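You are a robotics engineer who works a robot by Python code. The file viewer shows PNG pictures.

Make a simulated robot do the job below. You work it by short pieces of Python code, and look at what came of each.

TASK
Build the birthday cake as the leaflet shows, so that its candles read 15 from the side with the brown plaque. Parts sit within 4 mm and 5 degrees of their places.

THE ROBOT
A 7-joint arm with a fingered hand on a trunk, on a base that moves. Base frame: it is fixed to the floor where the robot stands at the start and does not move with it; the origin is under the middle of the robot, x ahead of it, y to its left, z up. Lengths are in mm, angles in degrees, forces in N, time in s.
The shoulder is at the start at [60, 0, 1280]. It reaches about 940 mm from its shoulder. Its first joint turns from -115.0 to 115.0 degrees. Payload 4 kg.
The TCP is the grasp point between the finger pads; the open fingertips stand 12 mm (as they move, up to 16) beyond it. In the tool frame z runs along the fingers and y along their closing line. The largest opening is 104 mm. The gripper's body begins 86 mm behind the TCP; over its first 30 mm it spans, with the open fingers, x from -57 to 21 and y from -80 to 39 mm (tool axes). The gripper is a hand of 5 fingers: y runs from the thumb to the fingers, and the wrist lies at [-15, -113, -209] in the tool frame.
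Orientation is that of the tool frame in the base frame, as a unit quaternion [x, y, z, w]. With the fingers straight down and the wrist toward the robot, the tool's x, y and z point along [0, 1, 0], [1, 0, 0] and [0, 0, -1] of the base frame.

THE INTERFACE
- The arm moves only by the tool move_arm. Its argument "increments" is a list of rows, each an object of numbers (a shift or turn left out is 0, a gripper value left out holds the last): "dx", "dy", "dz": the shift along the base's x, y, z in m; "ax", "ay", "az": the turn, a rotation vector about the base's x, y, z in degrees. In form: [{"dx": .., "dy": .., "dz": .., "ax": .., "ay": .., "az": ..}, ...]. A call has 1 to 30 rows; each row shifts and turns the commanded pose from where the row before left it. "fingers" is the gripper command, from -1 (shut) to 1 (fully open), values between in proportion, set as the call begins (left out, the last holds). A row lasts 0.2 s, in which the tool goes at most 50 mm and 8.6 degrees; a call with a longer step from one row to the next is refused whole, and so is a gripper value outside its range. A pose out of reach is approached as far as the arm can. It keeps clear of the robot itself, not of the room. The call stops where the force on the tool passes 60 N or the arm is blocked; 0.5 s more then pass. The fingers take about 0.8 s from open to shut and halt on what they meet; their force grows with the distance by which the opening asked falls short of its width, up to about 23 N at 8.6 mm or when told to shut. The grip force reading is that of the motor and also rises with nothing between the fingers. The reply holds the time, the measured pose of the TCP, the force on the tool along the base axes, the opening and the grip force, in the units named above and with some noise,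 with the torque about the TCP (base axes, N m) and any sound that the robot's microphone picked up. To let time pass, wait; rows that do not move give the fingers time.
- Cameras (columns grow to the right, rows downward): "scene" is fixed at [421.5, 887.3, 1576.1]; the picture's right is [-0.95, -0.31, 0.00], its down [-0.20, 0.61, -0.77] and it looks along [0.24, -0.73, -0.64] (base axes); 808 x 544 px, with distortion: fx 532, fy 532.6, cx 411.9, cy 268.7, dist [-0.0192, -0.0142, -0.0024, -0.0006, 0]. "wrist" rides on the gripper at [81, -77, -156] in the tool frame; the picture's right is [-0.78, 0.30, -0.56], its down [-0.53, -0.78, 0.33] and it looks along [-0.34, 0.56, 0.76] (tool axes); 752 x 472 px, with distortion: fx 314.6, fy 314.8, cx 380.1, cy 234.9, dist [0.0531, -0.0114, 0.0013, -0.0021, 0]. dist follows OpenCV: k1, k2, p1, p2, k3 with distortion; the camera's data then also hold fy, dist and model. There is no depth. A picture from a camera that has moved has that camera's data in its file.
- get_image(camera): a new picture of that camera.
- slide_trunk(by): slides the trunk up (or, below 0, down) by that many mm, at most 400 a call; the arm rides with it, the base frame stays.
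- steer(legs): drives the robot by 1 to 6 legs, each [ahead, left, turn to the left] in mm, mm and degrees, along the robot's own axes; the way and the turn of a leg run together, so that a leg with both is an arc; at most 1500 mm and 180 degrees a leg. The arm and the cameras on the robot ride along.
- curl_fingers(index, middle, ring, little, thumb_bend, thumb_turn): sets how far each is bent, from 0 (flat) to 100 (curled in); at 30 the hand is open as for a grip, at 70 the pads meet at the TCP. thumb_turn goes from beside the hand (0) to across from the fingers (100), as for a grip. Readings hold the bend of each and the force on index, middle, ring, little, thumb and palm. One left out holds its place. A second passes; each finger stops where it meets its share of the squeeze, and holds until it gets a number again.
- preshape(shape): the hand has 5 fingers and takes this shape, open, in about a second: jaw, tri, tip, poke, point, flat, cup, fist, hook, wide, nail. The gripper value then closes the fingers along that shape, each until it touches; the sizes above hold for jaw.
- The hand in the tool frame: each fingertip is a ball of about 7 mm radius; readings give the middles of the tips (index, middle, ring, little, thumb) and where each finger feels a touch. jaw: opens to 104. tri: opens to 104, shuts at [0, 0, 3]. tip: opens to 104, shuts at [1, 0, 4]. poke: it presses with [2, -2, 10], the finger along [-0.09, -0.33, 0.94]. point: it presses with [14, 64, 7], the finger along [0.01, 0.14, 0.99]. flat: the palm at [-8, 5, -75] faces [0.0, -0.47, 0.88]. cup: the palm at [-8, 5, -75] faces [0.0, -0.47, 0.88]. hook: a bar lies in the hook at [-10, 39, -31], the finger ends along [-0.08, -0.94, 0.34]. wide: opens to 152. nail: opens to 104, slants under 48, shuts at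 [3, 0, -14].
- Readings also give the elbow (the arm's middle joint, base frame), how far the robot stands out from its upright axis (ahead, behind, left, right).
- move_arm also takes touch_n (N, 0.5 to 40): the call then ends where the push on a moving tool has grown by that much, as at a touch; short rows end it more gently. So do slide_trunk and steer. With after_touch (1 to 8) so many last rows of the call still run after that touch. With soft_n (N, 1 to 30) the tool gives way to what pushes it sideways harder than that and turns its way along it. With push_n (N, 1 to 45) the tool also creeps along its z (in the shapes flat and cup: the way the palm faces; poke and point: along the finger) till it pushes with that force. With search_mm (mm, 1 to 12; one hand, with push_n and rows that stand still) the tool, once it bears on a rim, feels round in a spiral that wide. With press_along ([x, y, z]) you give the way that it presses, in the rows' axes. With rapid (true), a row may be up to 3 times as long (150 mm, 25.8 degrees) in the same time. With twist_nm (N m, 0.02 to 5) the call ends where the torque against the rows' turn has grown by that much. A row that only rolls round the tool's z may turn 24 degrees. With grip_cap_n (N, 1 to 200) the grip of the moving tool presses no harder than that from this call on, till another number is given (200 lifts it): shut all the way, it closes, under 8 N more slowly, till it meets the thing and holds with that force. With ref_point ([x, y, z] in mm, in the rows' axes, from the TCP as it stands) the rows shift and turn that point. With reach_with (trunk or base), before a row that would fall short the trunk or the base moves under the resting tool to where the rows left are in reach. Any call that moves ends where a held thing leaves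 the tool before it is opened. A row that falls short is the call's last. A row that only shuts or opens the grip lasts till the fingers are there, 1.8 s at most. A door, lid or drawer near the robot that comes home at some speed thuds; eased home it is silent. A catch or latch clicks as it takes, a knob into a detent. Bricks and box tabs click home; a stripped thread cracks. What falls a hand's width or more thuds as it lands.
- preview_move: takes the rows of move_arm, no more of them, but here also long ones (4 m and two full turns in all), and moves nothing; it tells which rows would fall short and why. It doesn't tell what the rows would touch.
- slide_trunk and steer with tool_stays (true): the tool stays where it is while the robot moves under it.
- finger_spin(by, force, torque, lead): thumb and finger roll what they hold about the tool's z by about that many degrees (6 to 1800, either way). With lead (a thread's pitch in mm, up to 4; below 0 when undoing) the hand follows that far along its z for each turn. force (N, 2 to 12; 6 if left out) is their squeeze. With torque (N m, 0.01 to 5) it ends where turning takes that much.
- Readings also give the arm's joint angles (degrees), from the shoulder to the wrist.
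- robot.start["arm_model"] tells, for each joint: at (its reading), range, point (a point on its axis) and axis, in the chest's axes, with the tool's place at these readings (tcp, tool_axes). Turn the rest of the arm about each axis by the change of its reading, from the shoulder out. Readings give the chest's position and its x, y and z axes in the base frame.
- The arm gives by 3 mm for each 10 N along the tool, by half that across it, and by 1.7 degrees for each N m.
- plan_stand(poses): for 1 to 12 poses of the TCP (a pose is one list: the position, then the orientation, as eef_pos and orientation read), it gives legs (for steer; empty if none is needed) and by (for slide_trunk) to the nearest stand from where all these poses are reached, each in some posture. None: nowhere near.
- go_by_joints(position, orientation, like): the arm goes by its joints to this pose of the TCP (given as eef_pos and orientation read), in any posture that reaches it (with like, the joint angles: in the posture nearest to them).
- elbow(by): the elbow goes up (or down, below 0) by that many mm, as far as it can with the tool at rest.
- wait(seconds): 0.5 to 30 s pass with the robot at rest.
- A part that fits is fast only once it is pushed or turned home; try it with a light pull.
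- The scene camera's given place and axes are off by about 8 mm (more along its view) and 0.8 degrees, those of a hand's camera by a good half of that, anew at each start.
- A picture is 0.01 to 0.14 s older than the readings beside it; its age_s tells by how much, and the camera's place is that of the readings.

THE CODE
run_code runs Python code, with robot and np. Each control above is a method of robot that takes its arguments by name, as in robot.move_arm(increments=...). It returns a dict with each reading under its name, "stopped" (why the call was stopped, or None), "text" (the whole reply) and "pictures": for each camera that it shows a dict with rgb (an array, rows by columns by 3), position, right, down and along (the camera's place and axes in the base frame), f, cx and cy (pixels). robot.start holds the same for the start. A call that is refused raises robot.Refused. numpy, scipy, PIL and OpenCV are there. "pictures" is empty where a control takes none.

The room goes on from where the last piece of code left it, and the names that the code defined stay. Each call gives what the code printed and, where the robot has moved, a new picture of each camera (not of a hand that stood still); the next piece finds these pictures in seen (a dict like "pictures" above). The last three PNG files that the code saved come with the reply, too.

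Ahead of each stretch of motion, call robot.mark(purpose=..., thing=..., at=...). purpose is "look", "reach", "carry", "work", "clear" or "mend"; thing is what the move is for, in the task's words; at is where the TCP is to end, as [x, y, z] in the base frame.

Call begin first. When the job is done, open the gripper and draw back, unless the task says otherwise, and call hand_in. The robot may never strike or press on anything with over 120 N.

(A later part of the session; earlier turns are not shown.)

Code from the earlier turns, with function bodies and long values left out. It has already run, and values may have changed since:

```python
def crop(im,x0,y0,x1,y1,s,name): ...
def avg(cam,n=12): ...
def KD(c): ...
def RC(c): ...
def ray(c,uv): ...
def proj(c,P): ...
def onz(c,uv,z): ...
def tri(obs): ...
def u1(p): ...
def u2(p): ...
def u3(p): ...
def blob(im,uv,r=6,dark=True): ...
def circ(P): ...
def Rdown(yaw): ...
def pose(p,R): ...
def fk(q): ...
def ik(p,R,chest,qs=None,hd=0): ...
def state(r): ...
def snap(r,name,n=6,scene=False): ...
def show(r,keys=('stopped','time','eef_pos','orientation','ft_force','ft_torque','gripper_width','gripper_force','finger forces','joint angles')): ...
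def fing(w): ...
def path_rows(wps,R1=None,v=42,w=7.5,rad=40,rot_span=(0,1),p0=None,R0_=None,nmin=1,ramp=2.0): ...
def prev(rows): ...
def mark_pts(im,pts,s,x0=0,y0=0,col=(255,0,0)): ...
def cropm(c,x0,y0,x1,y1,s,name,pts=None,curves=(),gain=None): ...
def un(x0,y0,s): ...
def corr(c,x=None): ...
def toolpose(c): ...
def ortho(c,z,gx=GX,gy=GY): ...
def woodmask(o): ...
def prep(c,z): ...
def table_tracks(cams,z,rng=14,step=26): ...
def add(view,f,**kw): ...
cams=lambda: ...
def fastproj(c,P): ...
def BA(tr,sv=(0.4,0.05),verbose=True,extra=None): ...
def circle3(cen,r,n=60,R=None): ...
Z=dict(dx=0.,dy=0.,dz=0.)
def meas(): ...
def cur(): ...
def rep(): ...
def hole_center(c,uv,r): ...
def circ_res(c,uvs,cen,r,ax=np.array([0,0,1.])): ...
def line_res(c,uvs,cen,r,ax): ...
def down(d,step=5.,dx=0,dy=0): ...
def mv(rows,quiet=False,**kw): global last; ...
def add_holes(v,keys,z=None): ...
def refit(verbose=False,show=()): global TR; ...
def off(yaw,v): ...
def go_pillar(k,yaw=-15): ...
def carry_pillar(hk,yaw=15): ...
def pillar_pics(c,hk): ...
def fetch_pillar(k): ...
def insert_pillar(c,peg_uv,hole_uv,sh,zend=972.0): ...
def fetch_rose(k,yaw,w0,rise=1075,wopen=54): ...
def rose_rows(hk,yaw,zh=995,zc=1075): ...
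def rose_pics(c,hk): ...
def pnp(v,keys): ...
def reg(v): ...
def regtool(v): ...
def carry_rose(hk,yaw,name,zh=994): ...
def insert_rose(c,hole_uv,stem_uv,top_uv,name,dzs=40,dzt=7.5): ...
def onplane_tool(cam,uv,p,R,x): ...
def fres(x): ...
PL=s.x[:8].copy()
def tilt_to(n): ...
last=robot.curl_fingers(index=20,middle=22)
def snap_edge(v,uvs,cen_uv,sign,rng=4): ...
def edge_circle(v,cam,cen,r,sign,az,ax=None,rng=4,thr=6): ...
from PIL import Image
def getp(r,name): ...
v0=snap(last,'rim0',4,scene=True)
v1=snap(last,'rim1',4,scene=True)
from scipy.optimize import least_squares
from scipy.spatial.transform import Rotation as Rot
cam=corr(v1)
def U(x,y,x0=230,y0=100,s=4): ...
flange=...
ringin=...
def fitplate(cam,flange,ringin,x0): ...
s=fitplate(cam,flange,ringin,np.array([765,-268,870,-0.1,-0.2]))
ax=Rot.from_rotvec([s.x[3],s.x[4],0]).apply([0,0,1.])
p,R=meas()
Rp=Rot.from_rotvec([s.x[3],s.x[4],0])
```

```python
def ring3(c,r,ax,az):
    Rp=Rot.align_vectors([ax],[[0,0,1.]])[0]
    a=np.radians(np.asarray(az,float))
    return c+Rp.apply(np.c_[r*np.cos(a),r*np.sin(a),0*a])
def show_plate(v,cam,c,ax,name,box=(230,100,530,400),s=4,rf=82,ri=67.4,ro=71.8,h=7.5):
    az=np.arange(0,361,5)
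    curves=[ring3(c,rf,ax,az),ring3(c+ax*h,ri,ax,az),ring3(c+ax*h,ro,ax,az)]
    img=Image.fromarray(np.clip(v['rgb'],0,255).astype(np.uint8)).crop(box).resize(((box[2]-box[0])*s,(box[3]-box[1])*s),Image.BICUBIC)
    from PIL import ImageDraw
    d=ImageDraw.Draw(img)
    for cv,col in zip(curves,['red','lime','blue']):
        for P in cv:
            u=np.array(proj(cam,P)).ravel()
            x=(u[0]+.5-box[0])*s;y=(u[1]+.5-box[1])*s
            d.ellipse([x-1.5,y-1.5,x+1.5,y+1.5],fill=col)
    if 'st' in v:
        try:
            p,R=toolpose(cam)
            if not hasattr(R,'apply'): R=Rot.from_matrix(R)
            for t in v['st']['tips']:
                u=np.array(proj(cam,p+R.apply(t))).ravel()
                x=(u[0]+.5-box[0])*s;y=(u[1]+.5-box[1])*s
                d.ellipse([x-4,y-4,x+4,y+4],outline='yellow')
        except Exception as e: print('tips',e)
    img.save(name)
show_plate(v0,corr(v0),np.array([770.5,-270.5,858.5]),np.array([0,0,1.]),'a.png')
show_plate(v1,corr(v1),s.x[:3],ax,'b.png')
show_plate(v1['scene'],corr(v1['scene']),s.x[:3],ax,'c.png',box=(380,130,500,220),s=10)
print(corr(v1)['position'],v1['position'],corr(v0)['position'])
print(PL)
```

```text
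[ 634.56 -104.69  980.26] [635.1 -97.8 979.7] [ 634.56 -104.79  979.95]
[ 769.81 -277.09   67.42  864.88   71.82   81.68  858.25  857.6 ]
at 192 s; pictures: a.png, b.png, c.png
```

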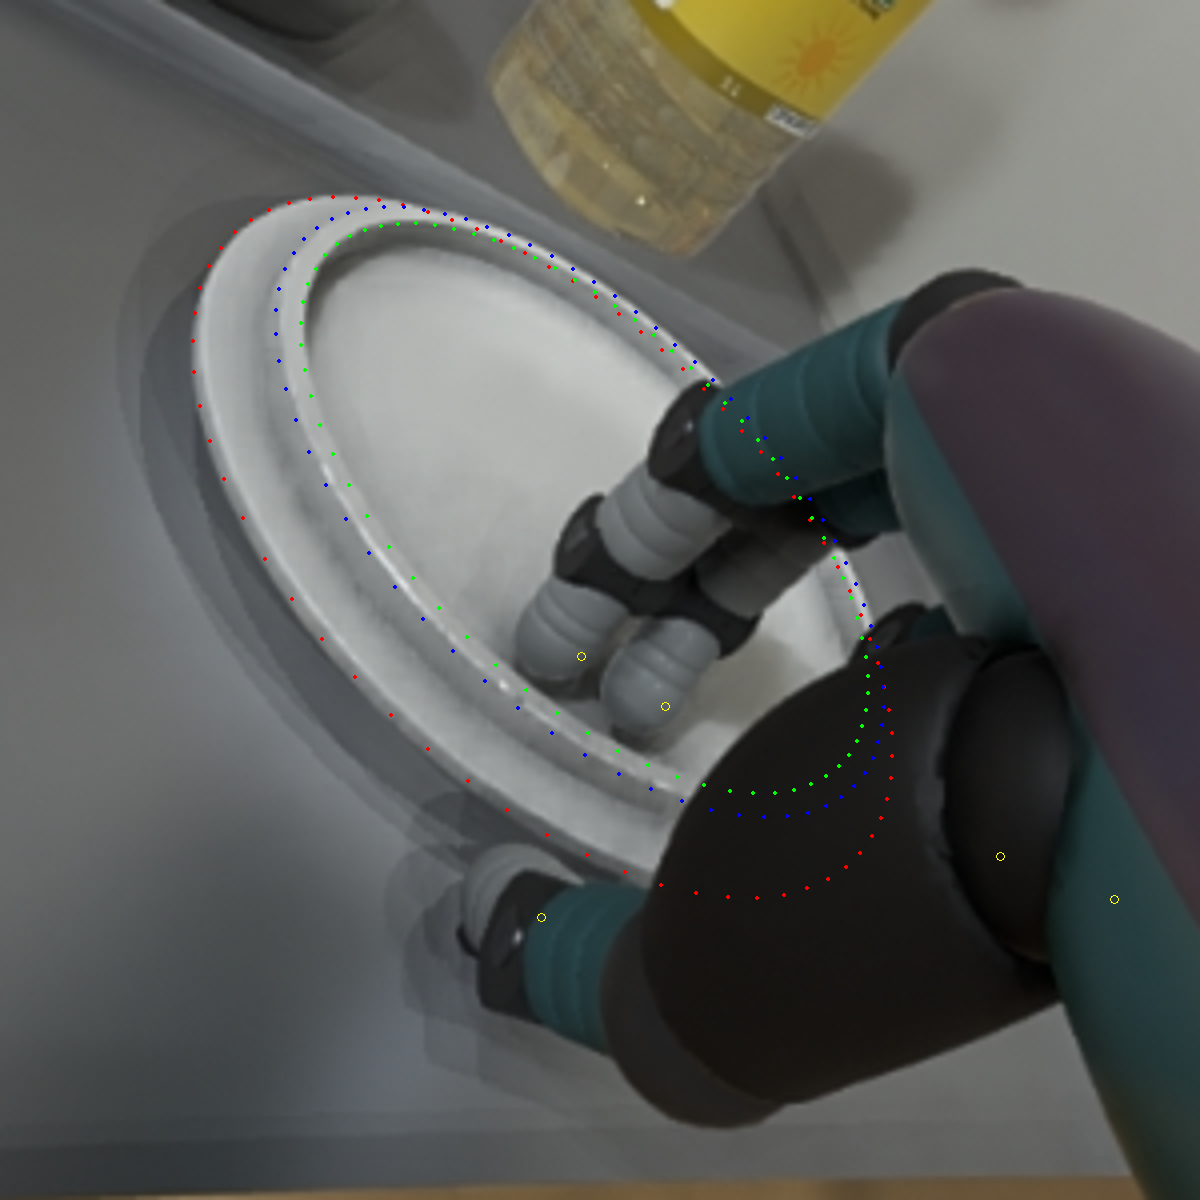

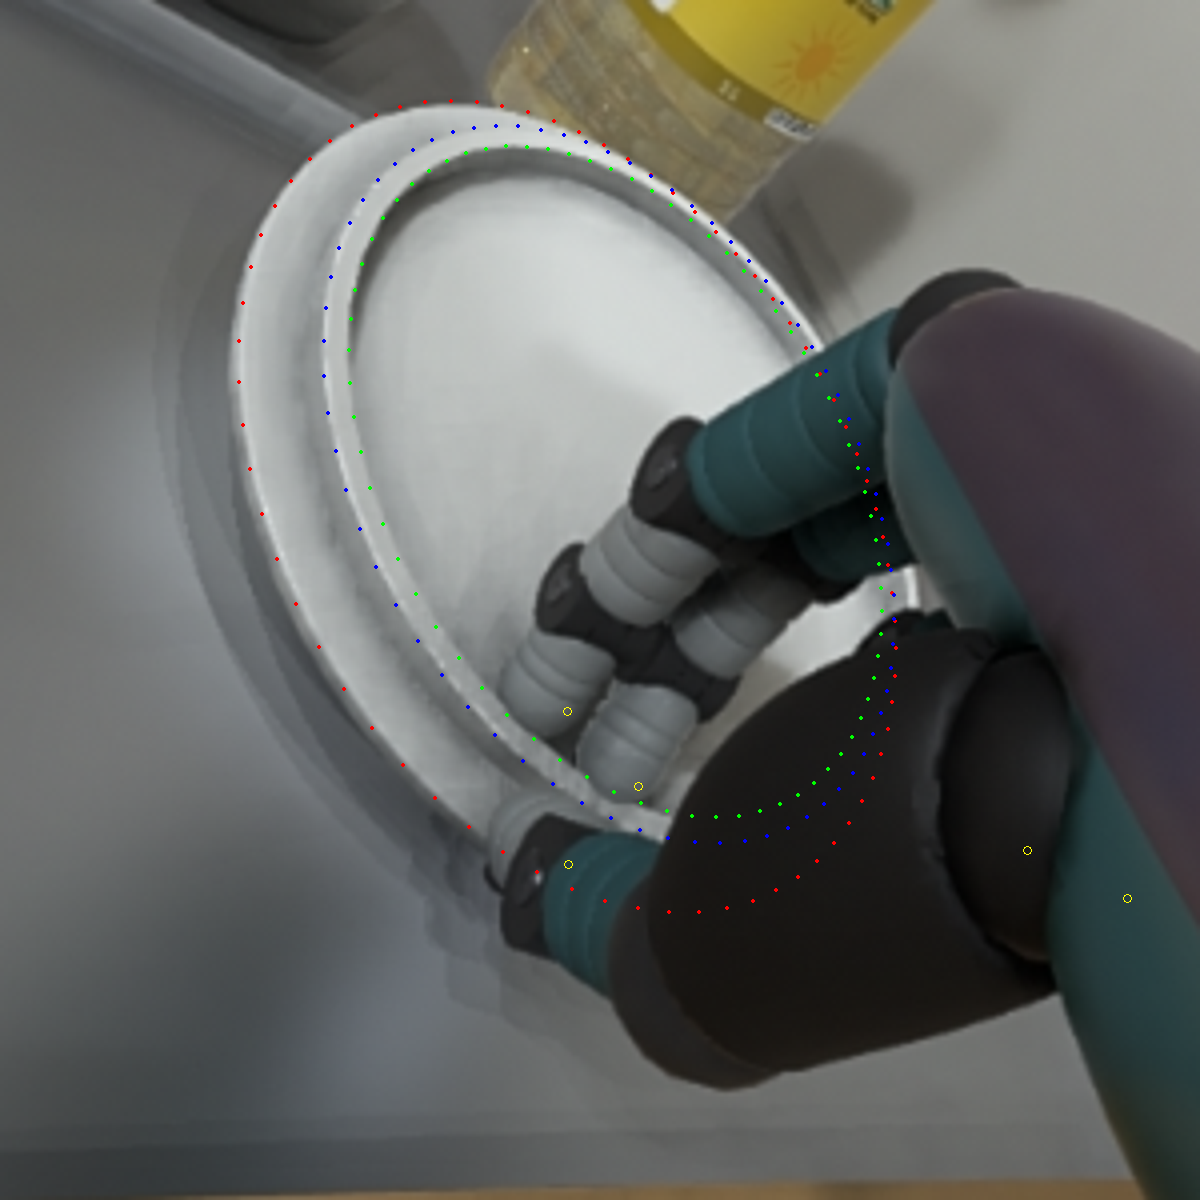

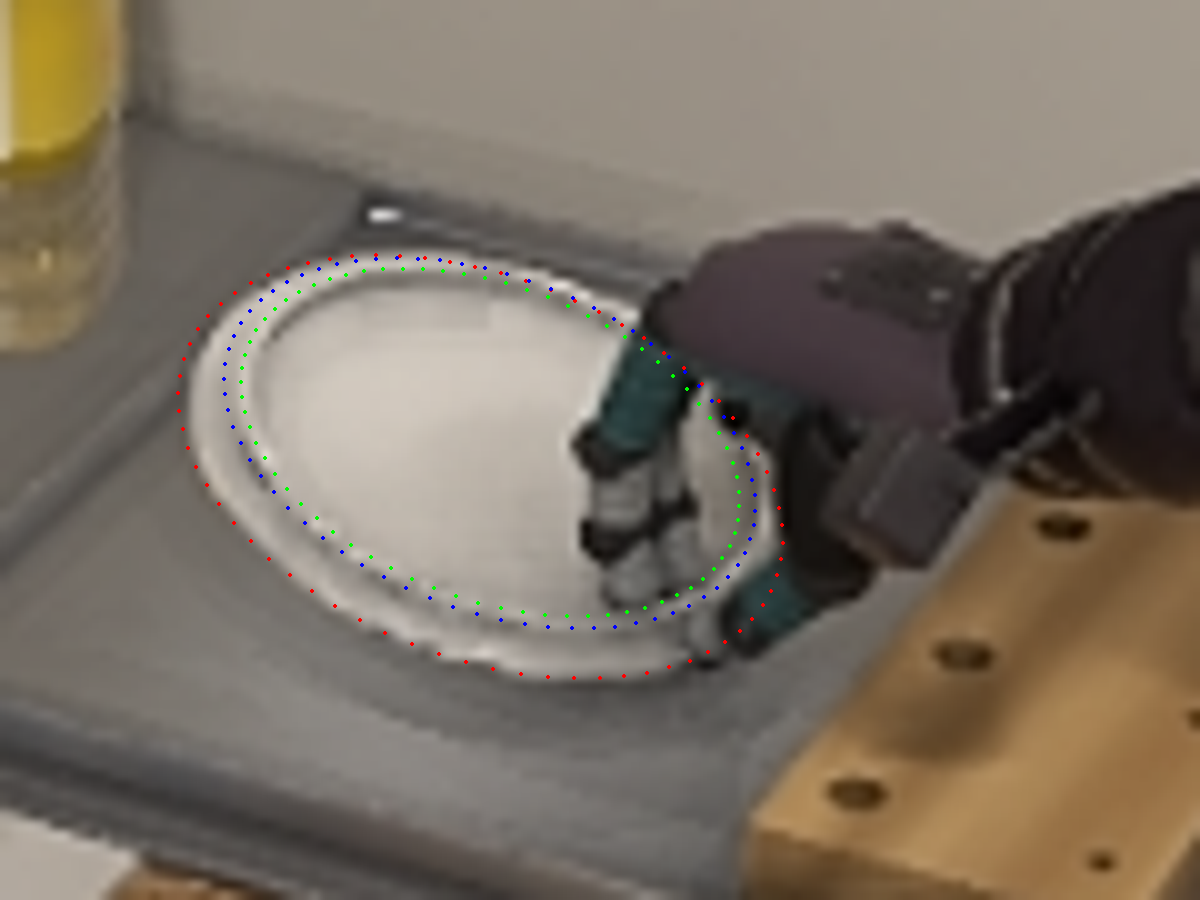

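```python
def show_plate(v,cam,c,ax,name,box=(230,100,530,400),s=4,rf=82,ri=67.4,ro=71.8,h=7.5,extra=()):
    az=np.arange(0,361,5)
    curves=[ring3(c,rf,ax,az),ring3(c+ax*h,ri,ax,az),ring3(c+ax*h,ro,ax,az)]+list(extra)
    img=Image.fromarray(np.clip(v['rgb'],0,255).astype(np.uint8)).crop(box).resize((int((box[2]-box[0])*s),int((box[3]-box[1])*s)),Image.BICUBIC)
    from PIL import ImageDraw
    d=ImageDraw.Draw(img)
    for cv,col in zip(curves,['red','lime','blue']+['magenta']*20):
        for P in cv:
            u=np.array(proj(cam,P)).ravel()
            x=(u[0]+.5-box[0])*s;y=(u[1]+.5-box[1])*s
            d.ellipse([x-1.5,y-1.5,x+1.5,y+1.5],fill=col)
    if 'st' in v:
        p,R=toolpose(v)
        if not hasattr(R,'apply'): R=Rot.from_matrix(R)
        for t in v['st']['tips']:
            u=np.array(proj(cam,p+R.apply(t))).ravel()
            x=(u[0]+.5-box[0])*s;y=(u[1]+.5-box[1])*s
            d.ellipse([x-4,y-4,x+4,y+4],outline='yellow')
    img.save(name)
cs=corr(v1['scene'])
Us=lambda x,y:U(x,y,380,130,10)
fl_s=[Us(*p) for p in [(190,400),(205,335),(260,280),(215,495),(290,578),(400,640),(560,683),(640,676)]]
ringin2=ringin+[U(897,585),U(600,800),U(660,815)]
def res(x):
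    ax=Rot.from_rotvec([x[3],x[4],0]).apply([0,0,1.])
    c=x[:3]
    return np.concatenate([circ_res(cam,flange,c-ax*1.0,82,ax),circ_res(cam,ringin2,c+ax*7.5,67.4,ax),0.4*circ_res(cs,fl_s,c-ax*1.5,82,ax)])
s2=least_squares(res,s.x,x_scale=[1,1,1,.01,.01])
ax2=Rot.from_rotvec([s2.x[3],s2.x[4],0]).apply([0,0,1.])
print(s2.x[:3],ax2,np.degrees(np.arccos(ax2[2])),np.degrees(np.arctan2(ax2[1],ax2[0])),np.round(s2.fun,1))
p,R=toolpose(v1); print(p)
if not hasattr(R,'apply'): R=Rot.from_matrix(R)
Rp=Rot.from_rotvec([s2.x[3],s2.x[4],0])
for n,t in zip('imrlt',last['fingertips']):
    q=Rp.inv().apply(p+R.apply(t)-s2.x[:3]); print(n,np.round([np.hypot(q[0],q[1]),np.degrees(np.arctan2(q[1],q[0])),q[2]],1), np.round(p+R.apply(t),1))
show_plate(v1,cam,s2.x[:3],ax2,'a.png')
show_plate(v1['scene'],cs,s2.x[:3],ax2,'c.png',box=(380,130,500,220),s=10)
show_plate(v0['scene'],cs,np.array([770.5,-270.5,858.5]),np.array([0,0,1.]),'b.png',box=(380,130,500,220),s=10)
```

```text
[ 767.8  -272.24  870.24] [-0.28  0.05  0.96] 16.430985516931024 169.73867919646932 [ 0.4  0.3 -0.1 -0.4  0.1  0.2  0.3 -0.4 -1.5  1.   0.2 -0.1  0.  -0.3 -0.4 -0.   0.4 -0.3  0.3 -0.5 -1.4  1.1  1.8 -0.2 -0.3  0.2  1.   0.3  0.6  0.3  0.8
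  0.1]
[ 705.92 -232.9   864.39]
i [ 63.4 140.   11. ] [ 718.4 -231.3  865.2]
m [ 65.8 155.4  10.3] [ 707.7 -244.8  862.1]
r [ 87.2 161.   72.9] [ 668.5 -240.8  915.8]
l [ 91.2 168.   78.4] [ 660.5 -250.   919.7]
t [ 84.1 148.1  10.6] [ 696.6 -227.9  858.3]
at 192 s; pictures: a.png, c.png, b.png
```

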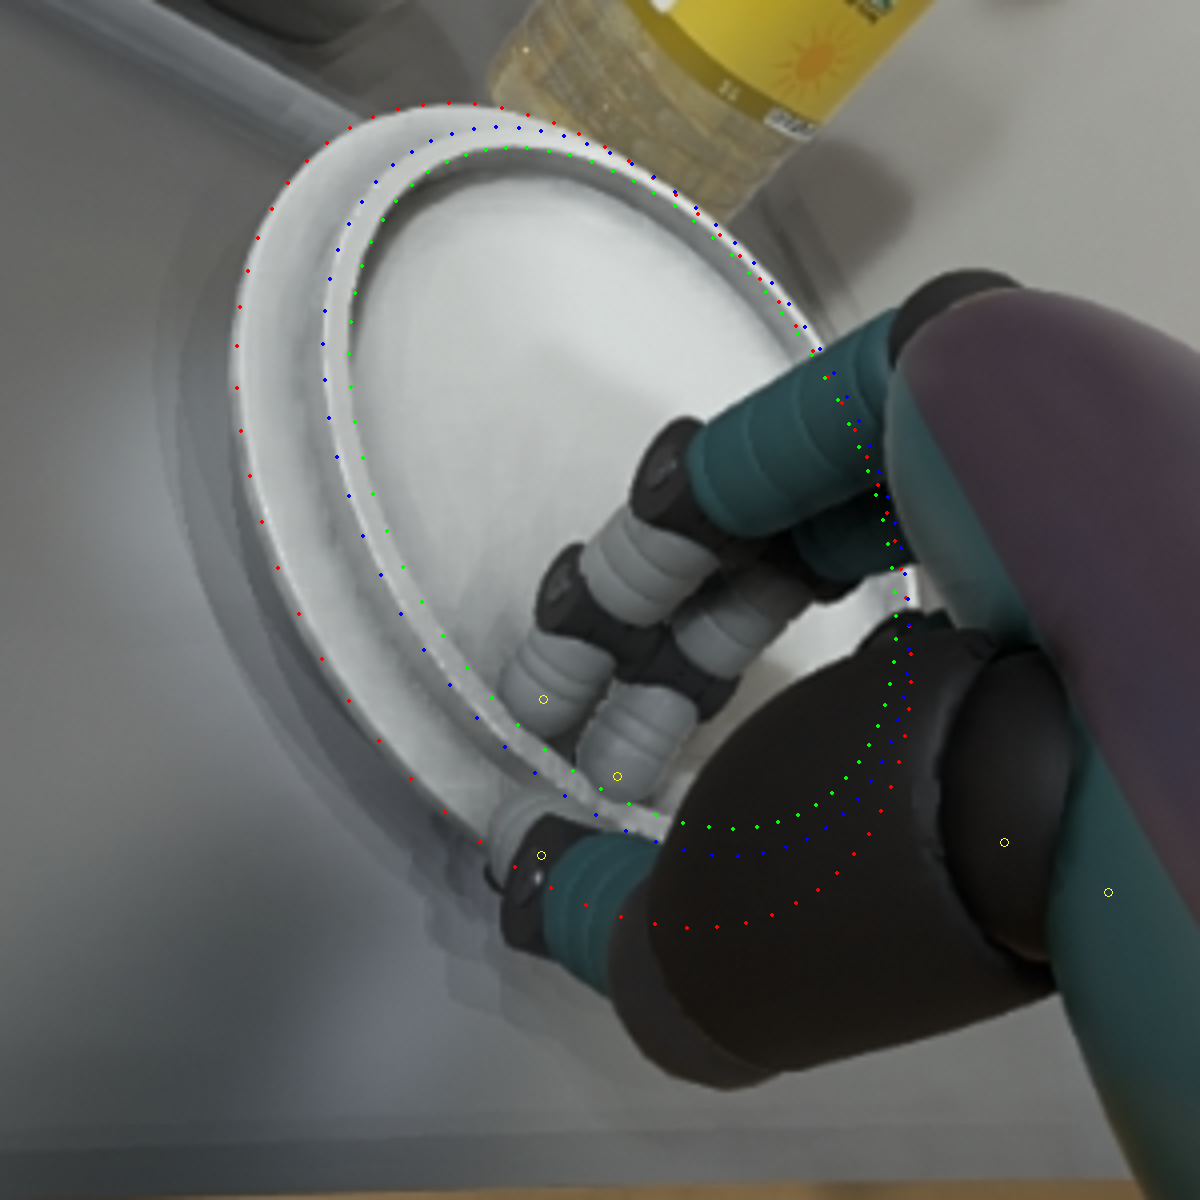

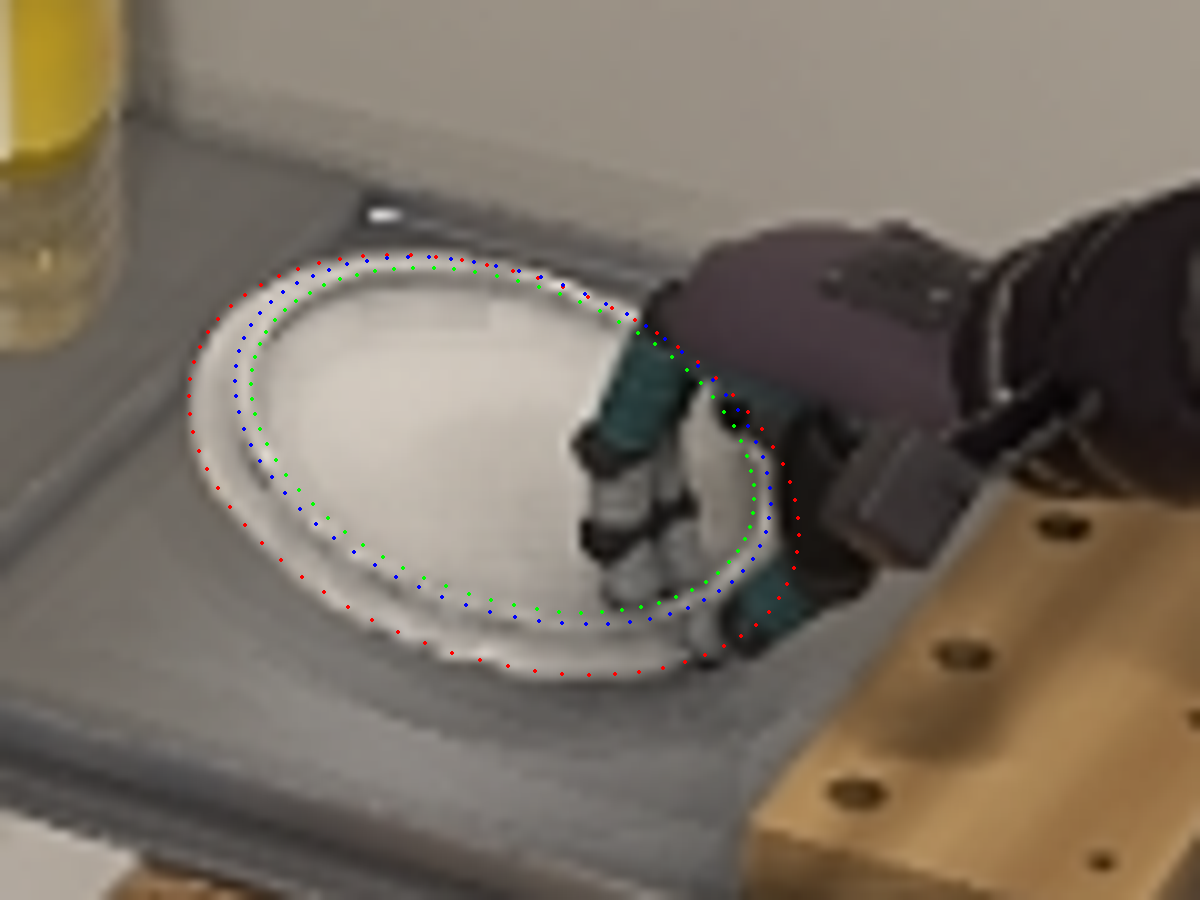

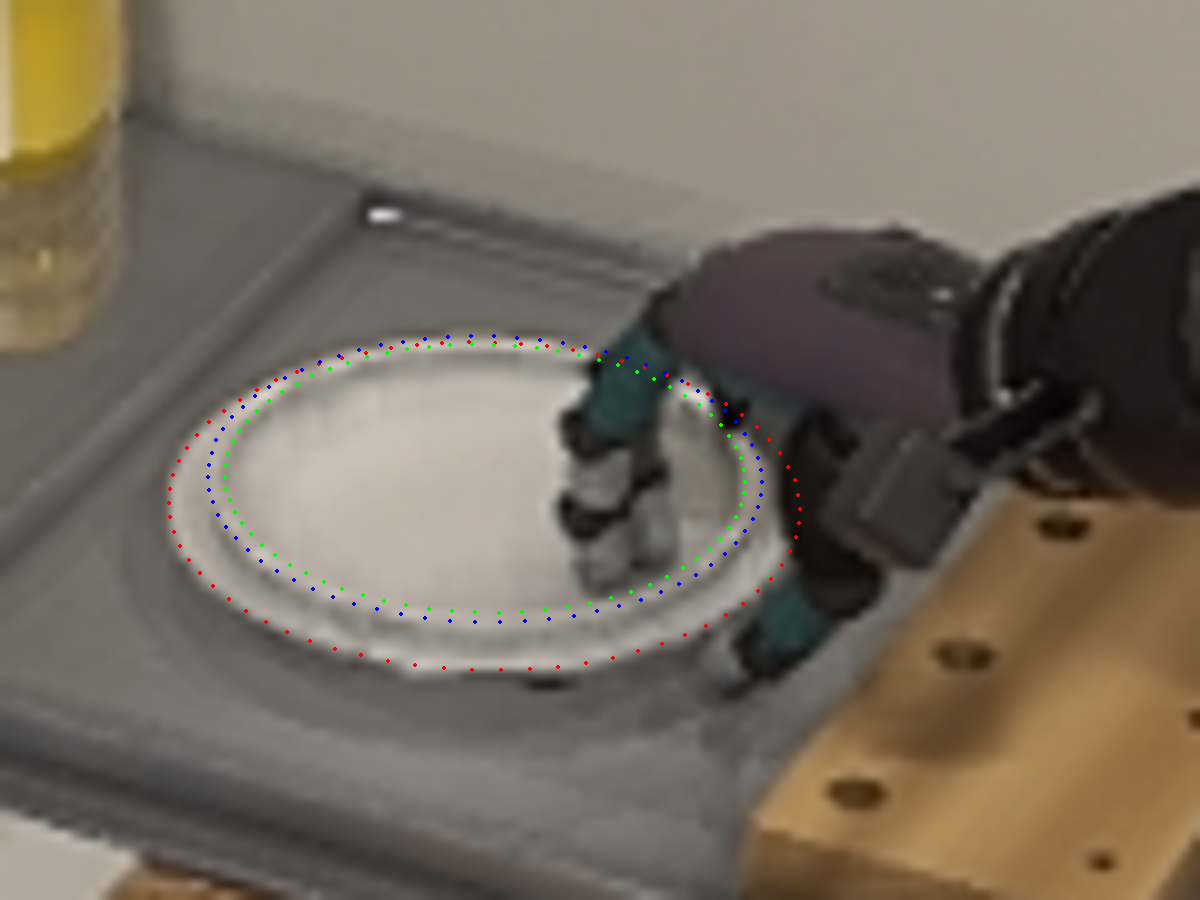

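```python
pc0=np.array([770.5,-270.5])
az=125
Rv=Rdown(az-180)
G=np.r_[pc0+69.6*np.array([np.cos(np.radians(az)),np.sin(np.radians(az))]),869.5]
H=G+[0,0,17]
p0,R0_=cur()
rows1=[dict(dz=0.0015),dict(dz=0.002),dict(dz=0.002),dict(dz=0.002),dict(dz=0.002),dict(dz=0.003)]
p1=p0+[0,0,12.5]
rows2=path_rows([p1+[0,0,12],H+[0,0,4],H],R1=Rv,v=12,w=5,rad=8,p0=p1,R0_=R0_,rot_span=(0.1,0.95))
print(len(rows2),prev(rows1+rows2)[:200])
robot.mark(purpose='mend', thing='separator plate', at=[float(x) for x in H])
r=mv(rows1+rows2,fingers=fing(14))
v2=snap(last,'ring0',6,scene=True)
show_plate(v2,corr(v2),np.r_[pc0,858.5],np.array([0,0,1.]),'a.png',box=(230,80,560,380))
show_plate(v2['scene'],cs,np.r_[pc0,858.5],np.array([0,0,1.]),'b.png',box=(380,130,500,220),s=10)
```

```text
preview: every row is in reach
fingertips at the last pose, as now bent (base frame): [[743.0, -217.0, 883.0], [727.0, -224.0, 882.0], [706.0, -222.0, 944.0], [695.0, -228.0, 949.0], [724.0, -204.0, 884.0]]
10 every row is in reach
fingertips at the last pose, as now bent (base frame): [[743.0, -217.0, 883.0], [727.0, -224.0, 882.0], [706.0, -222.0, 944.0], [695.0, -228.0, 949.0], [724.0, -204.0, 884.0]]
t 195.6 stop None p [ 729.2 -211.9  887.4] cmd [ 730.58 -213.49  886.5 ] yaw -55.0 z [0.1 0. ] F [0.7, -0.2, -0.4] T [-0.01, 0.01, -0.04] w 14.4 g 0.0 ff [0.0, 0.0, 0.1, 0.0, 0.0, 0.0] q [ 11.  76. -26.  75.   7.   2.  36.]
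at 196 s; pictures: scene, wrist, a.png, b.png
```

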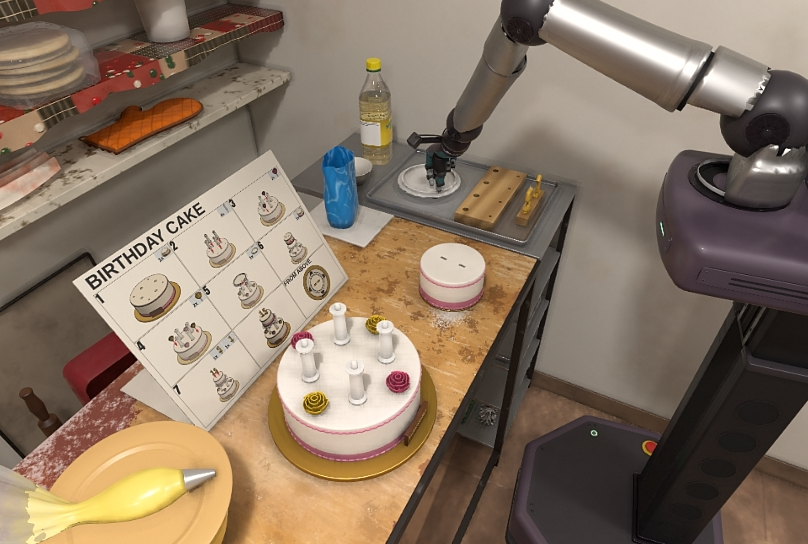

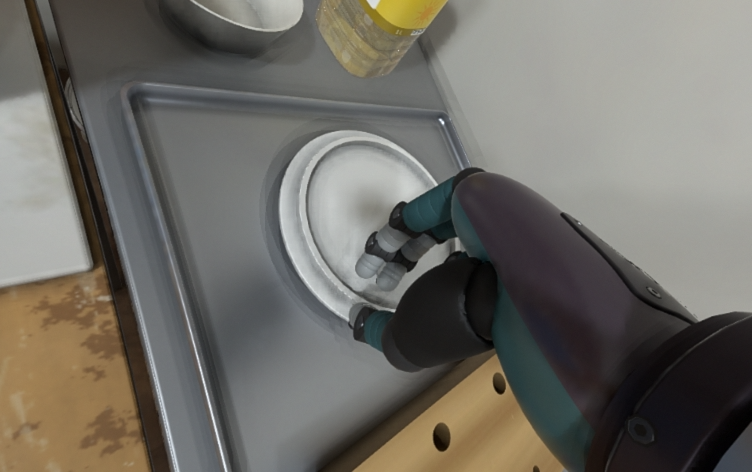

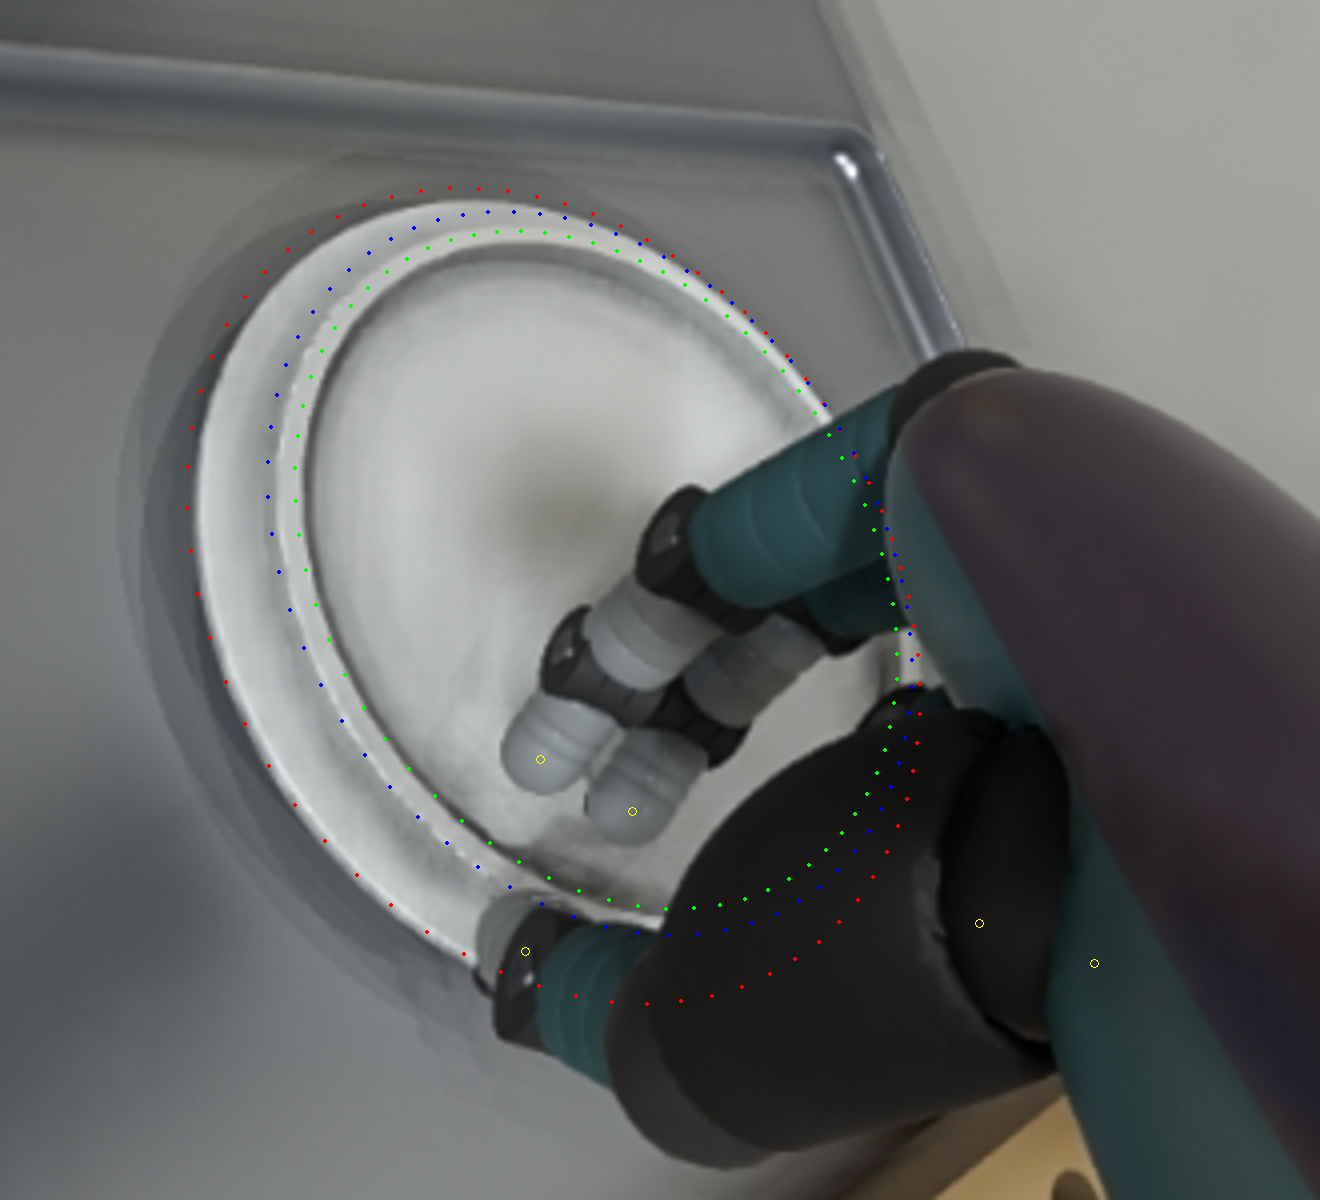

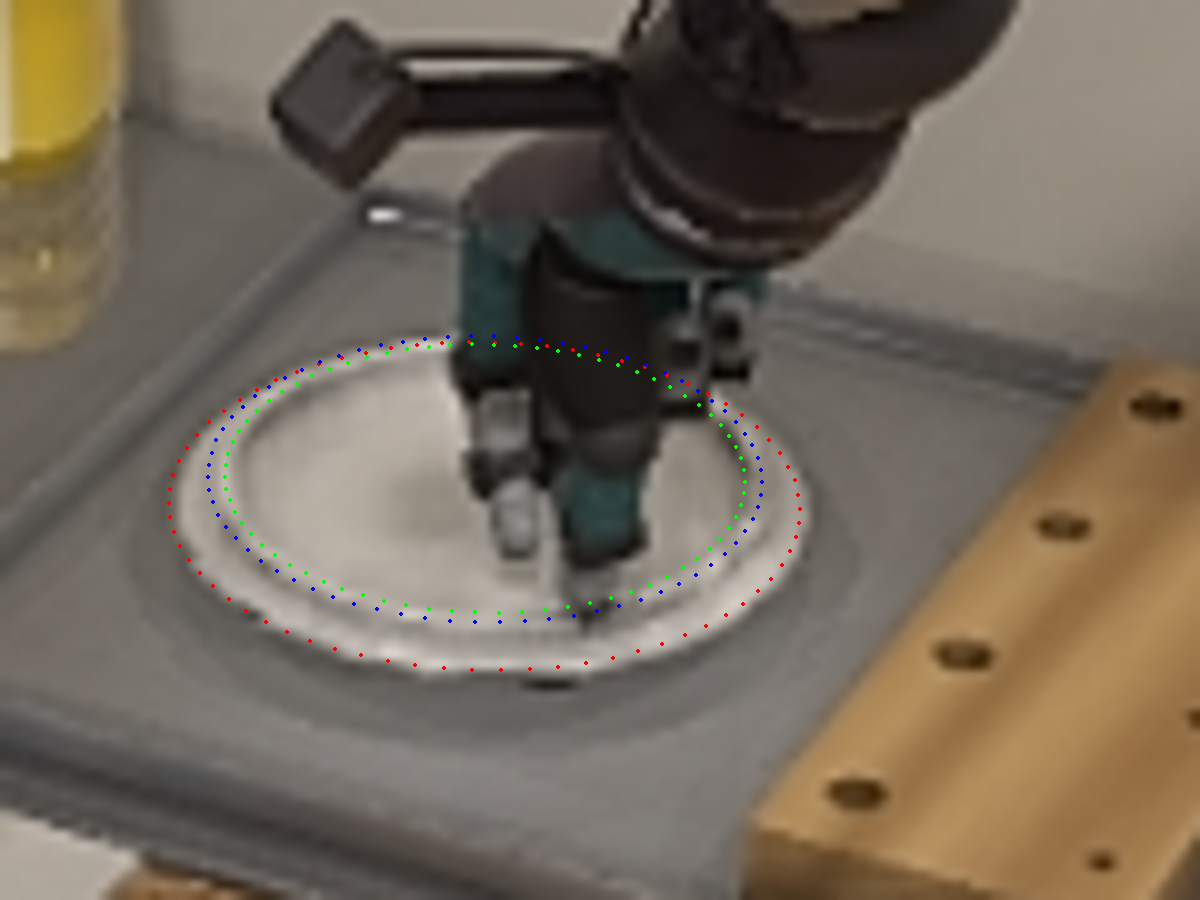

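```python
def auto_plate(v,c0,ax0,azf,azr,free_tilt=False,free_z=False,it=2,rng=4,verbose=True):
    cam=corr(v); c=np.array(c0,float); ax=np.array(ax0,float)
    for k in range(it):
        ef=edge_circle(v,cam,c-ax*0.7,82,-1,azf,ax=ax,rng=rng)
        er=edge_circle(v,cam,c+ax*7.0,67.4,+1,azr,ax=ax,rng=rng)
        def un_(x):
            cc=np.array([x[0],x[1],x[2] if free_z else c0[2]])
            a=np.array([x[3],x[4],0]) if free_tilt else np.array([ax0[0],ax0[1],0])
            a[2]=np.sqrt(1-a[0]**2-a[1]**2); return cc,a
        def res(x):
            cc,a=un_(x)
            return np.concatenate([circ_res(cam,ef,cc-a*0.7,82,a),circ_res(cam,er,cc+a*7.0,67.4,a)])
        s=least_squares(res,np.r_[c,ax[:2]],x_scale=[1,1,1,.01,.01],loss='soft_l1',f_scale=0.3)
        c,ax=un_(s.x)
    if verbose: print('n',len(ef),len(er),'c',np.round(c,1),'ax',np.round(ax,3),'tilt',round(np.degrees(np.arccos(ax[2])),1),'az',round(np.degrees(np.arctan2(ax[1],ax[0]))),'rms',round(np.sqrt(np.mean(s.fun**2)),2))
    return c,ax
azf=np.arange(-20,115,5); azr=np.r_[np.arange(-60,125,5)]
c2,_=auto_plate(v2,[768.3,-270.3,858.5],[0,0,1.],azf,azr)
c2b,a2b=auto_plate(v2,c2,[0,0,1.],azf,azr,True,True)
show_plate(v2,corr(v2),c2,np.array([0,0,1.]),'a.png',box=(230,80,560,380),h=7)
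for nm,vv,uv,cc in (('now',v2,Us(551,685),c2),('before',v0,Us(548,684),np.r_[pc0,858.5])):
    P=onz(cs,uv,843); print(nm,P,np.degrees(np.arctan2(P[1]-cc[1],P[0]-cc[0])),np.hypot(*(P[:2]-cc[:2])))
print(last['fingertips'])
```

```text
n 27 37 c [ 768.2 -271.1  858.5] ax [0 0 1] tilt 0.0 az 0 rms 0.25
n 27 37 c [ 768.2 -271.2  858.7] ax [0.01 0.01 1.  ] tilt 0.6 az 43 rms 0.2
now [ 735.05 -213.97  843.  ] 120.15264117202658 66.05577610929689
before [ 735.9  -214.17  843.  ] 121.56394541415837 66.10478330204901
[[8.7, 12.8, 4.1], [-9.1, 13.7, 4.2], [-23.9, -7.5, -56.1], [-35.3, -7.6, -62.7], [0.8, -14.9, 2.7]]
at 196 s; pictures: a.png
```

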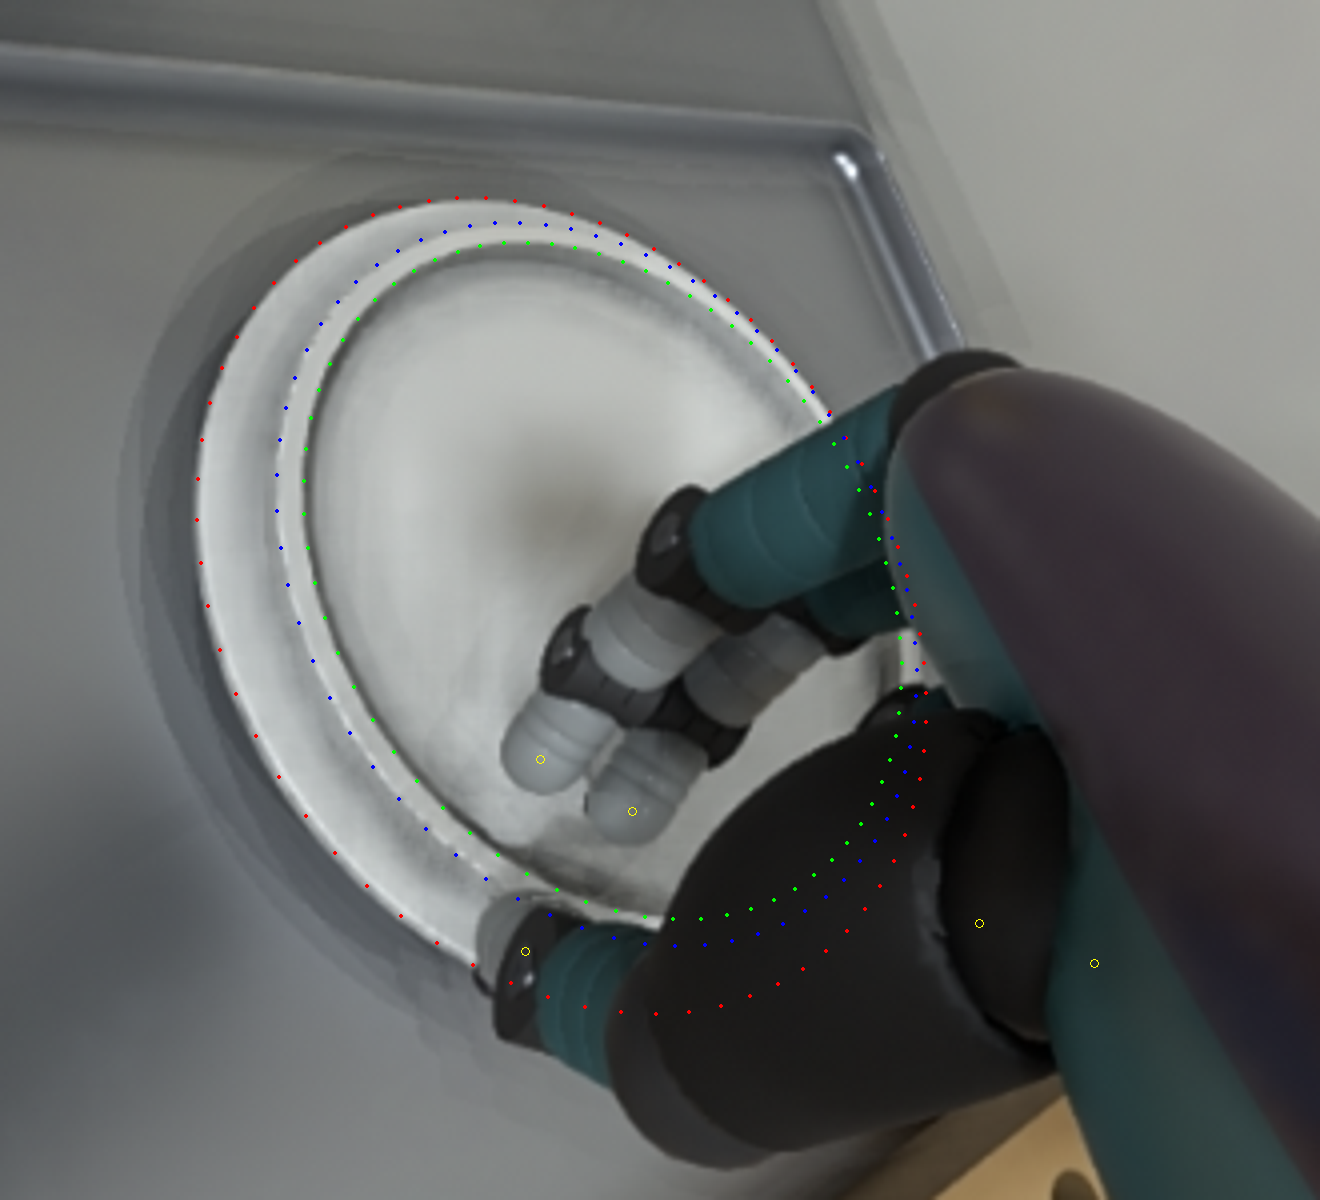

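```python
G=np.r_[c2[:2]+69.0*np.array([np.cos(np.radians(az)),np.sin(np.radians(az))]),869.0]
robot.mark(purpose='reach', thing='separator plate', at=[float(x) for x in G])
p0,_=cur(); d=G-p0
rows=[dict(dx=d[0]/2000,dy=d[1]/2000,dz=-0.005)]*2+[dict(dz=-0.003)]+[dict(dz=-0.0015)]*6
r=mv(rows,touch_n=3.0)
print(last['fingertips'])
v3=snap(last,'ring1',4,scene=True)
c3,a3=auto_plate(v3,c2,[0,0,1.],azf,azr,True,True)
show_plate(v3,corr(v3),c3,a3,'a.png',box=(230,80,560,380),h=7)
```

```text
t 197.8 stop stopped in row 9: the force on the tool changed by as much as was asked; the commanded pose now lies on the row's line, as far along as the tool got p [ 727.7 -213.9  871.7] cmd [ 728.65 -214.57  871.69] yaw -55.0 z [ 0.1 -0.1] F [-0.1, -0.2, 2.8] T [-0.02, 0.02, -0.03] w 13.9 g 0.0 ff [1.0, 0.8, 0.0, 0.1, 0.1, 0.1] q [ 12.  78. -26.  74.   8.   1.  37.]
   | touch: [[4.6, 15.0, 12.0], [-12.9, 12.0, 11.7], -, -, -]
   | stopped in row 9: the force on the tool changed by as much as was asked; the commanded pose now lies on the row's line, as far along as the tool got
[[9.3, 13.7, 3.5], [-9.1, 13.7, 4.2], [-23.9, -7.5, -56.1], [-35.3, -7.6, -62.7], [0.8, -14.9, 2.7]]
n 27 37 c [ 767.6 -270.6  860.4] ax [0.01 0.   1.  ] tilt 0.4 az 15 rms 0.24
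at 198 s; pictures: scene, wrist, a.png
```

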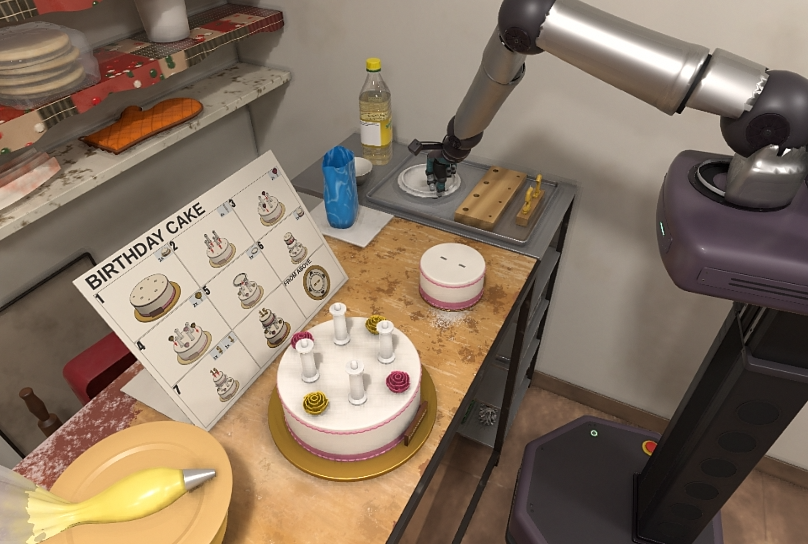

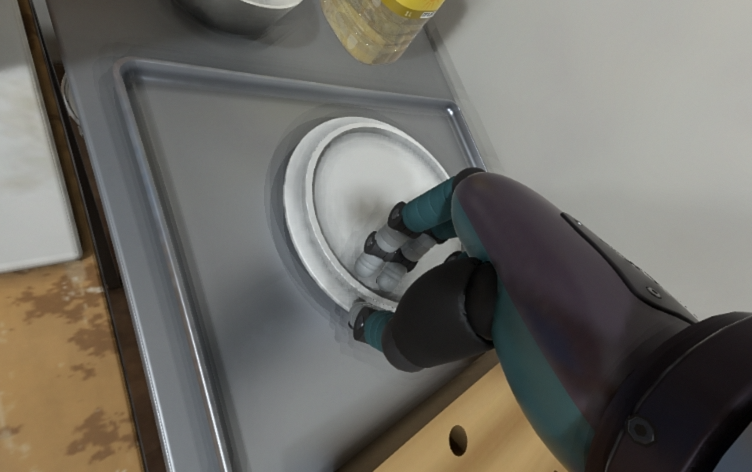

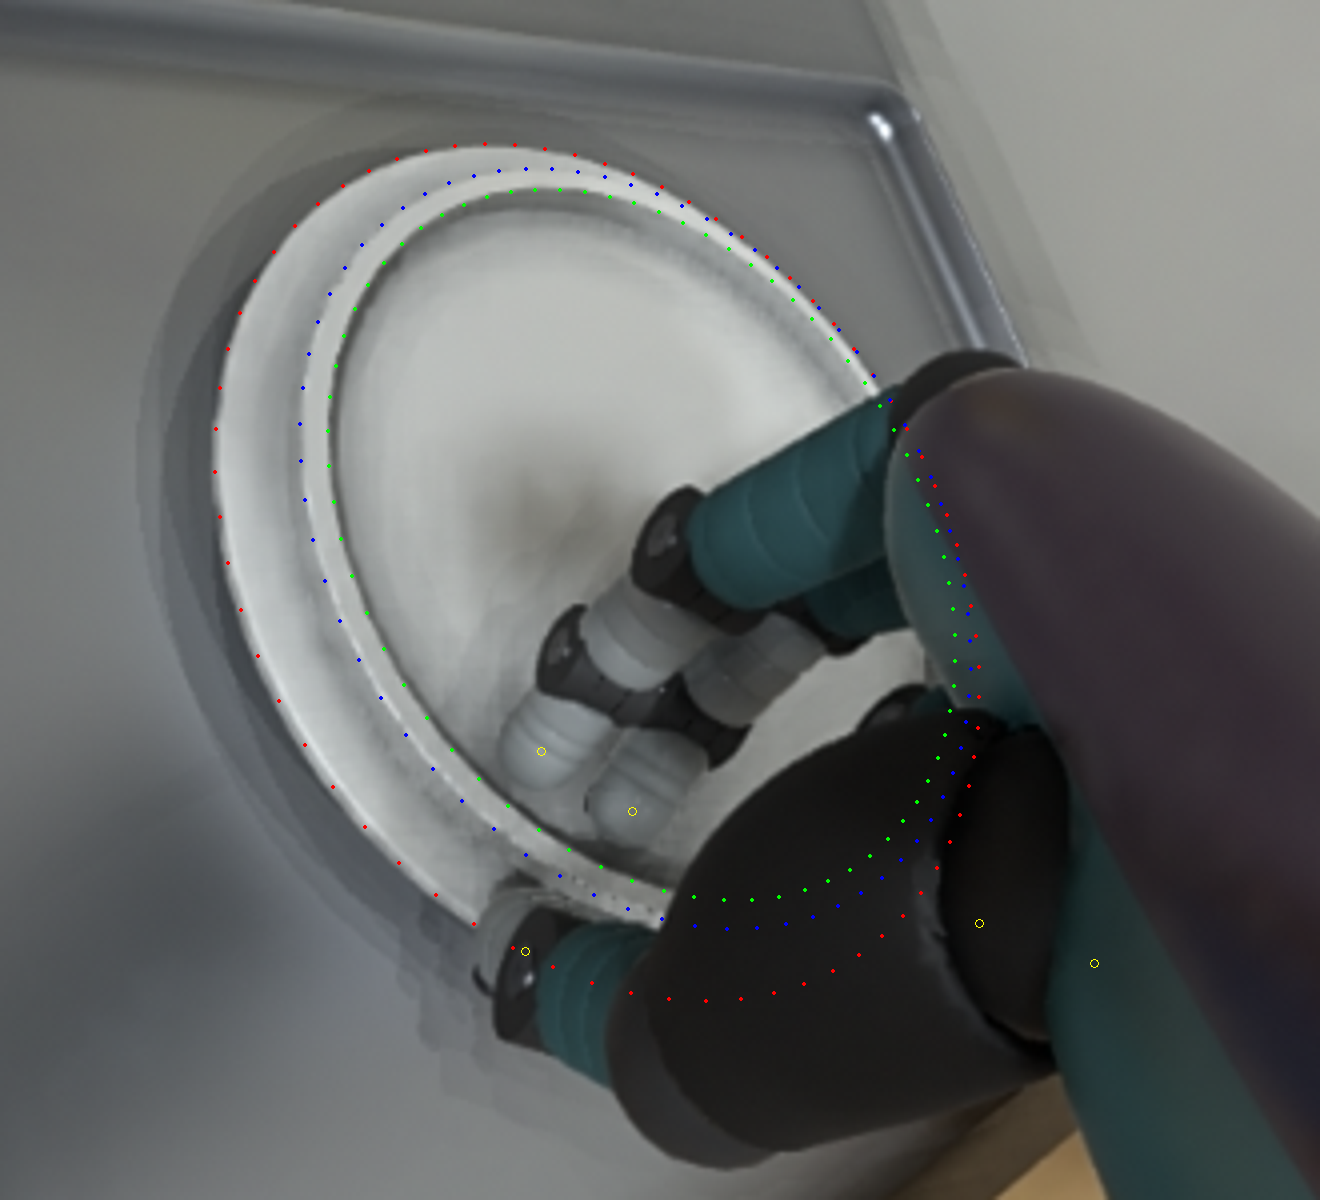

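```python
r=mv([dict(dz=-0.0012),Z,Z,Z,Z],fingers=-1,grip_cap_n=23)
print(last['fingertips'],last['bend'])
v4=snap(last,'ring2',4,scene=True)
c4,a4=auto_plate(v4,c3,[0,0,1.],azf,azr,True,True,it=3)
show_plate(v4,corr(v4),c4,a4,'a.png',box=(230,80,560,380),h=7)
def tips_in_plate(v,c,a):
    p,R=toolpose(v)
    if not hasattr(R,'apply'): R=Rot.from_matrix(R)
    Rp=Rot.align_vectors([a],[[0,0,1.]])[0]
    for n,t in zip('imrlt',v['st']['tips']):
        if n in 'rl': continue
        q=Rp.inv().apply(p+R.apply(t)-c); print(n,np.round([np.hypot(q[0],q[1]),np.degrees(np.arctan2(q[1],q[0])),q[2]],1),end=' | ')
    print('\n plate in tool',np.round(R.inv().apply(c-p),1),np.round(R.inv().apply(a),3))
tips_in_plate(v4,c4,a4)
```

```text
t 199.5 stop None p [ 729.9 -214.4  873.8] cmd [ 728.65 -214.57  870.49] yaw -55.0 z [ 0.4 -0.4] F [1.8, -0.8, 7.5] T [0.03, 0.0, 0.01] w 0.0 g 20.6 ff [0.0, 8.9, 0.1, 0.1, 0.0, 0.0] q [ 12.  78. -26.  74.   8.   1.  37.]
   | mean force: [0.51, -1.26, 5.66]
   | touch: [-, [-10.7, -0.8, 7.3], -, -, -]
[[7.5, 3.0, 4.1], [-11.4, 2.9, 2.3], [-23.8, -7.4, -61.8], [-36.3, -8.1, -66.6], [-0.6, -2.6, 1.1]] [71.0, 71.0, 100.0, 100.0, 70.0, 100.0]
n 27 35 c [ 768.8 -269.1  860.9] ax [0.01 0.01 1.  ] tilt 0.4 az 45 rms 0.23
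i [ 64.1 117.4   8.6] | m [ 64.5 134.3  10.2] | t [ 69.1 124.7  11.5] | 
 plate in tool [-1.2 66.5 13. ] [ 0.01  0.01 -1.  ]
at 199 s; pictures: scene, wrist, a.png
```

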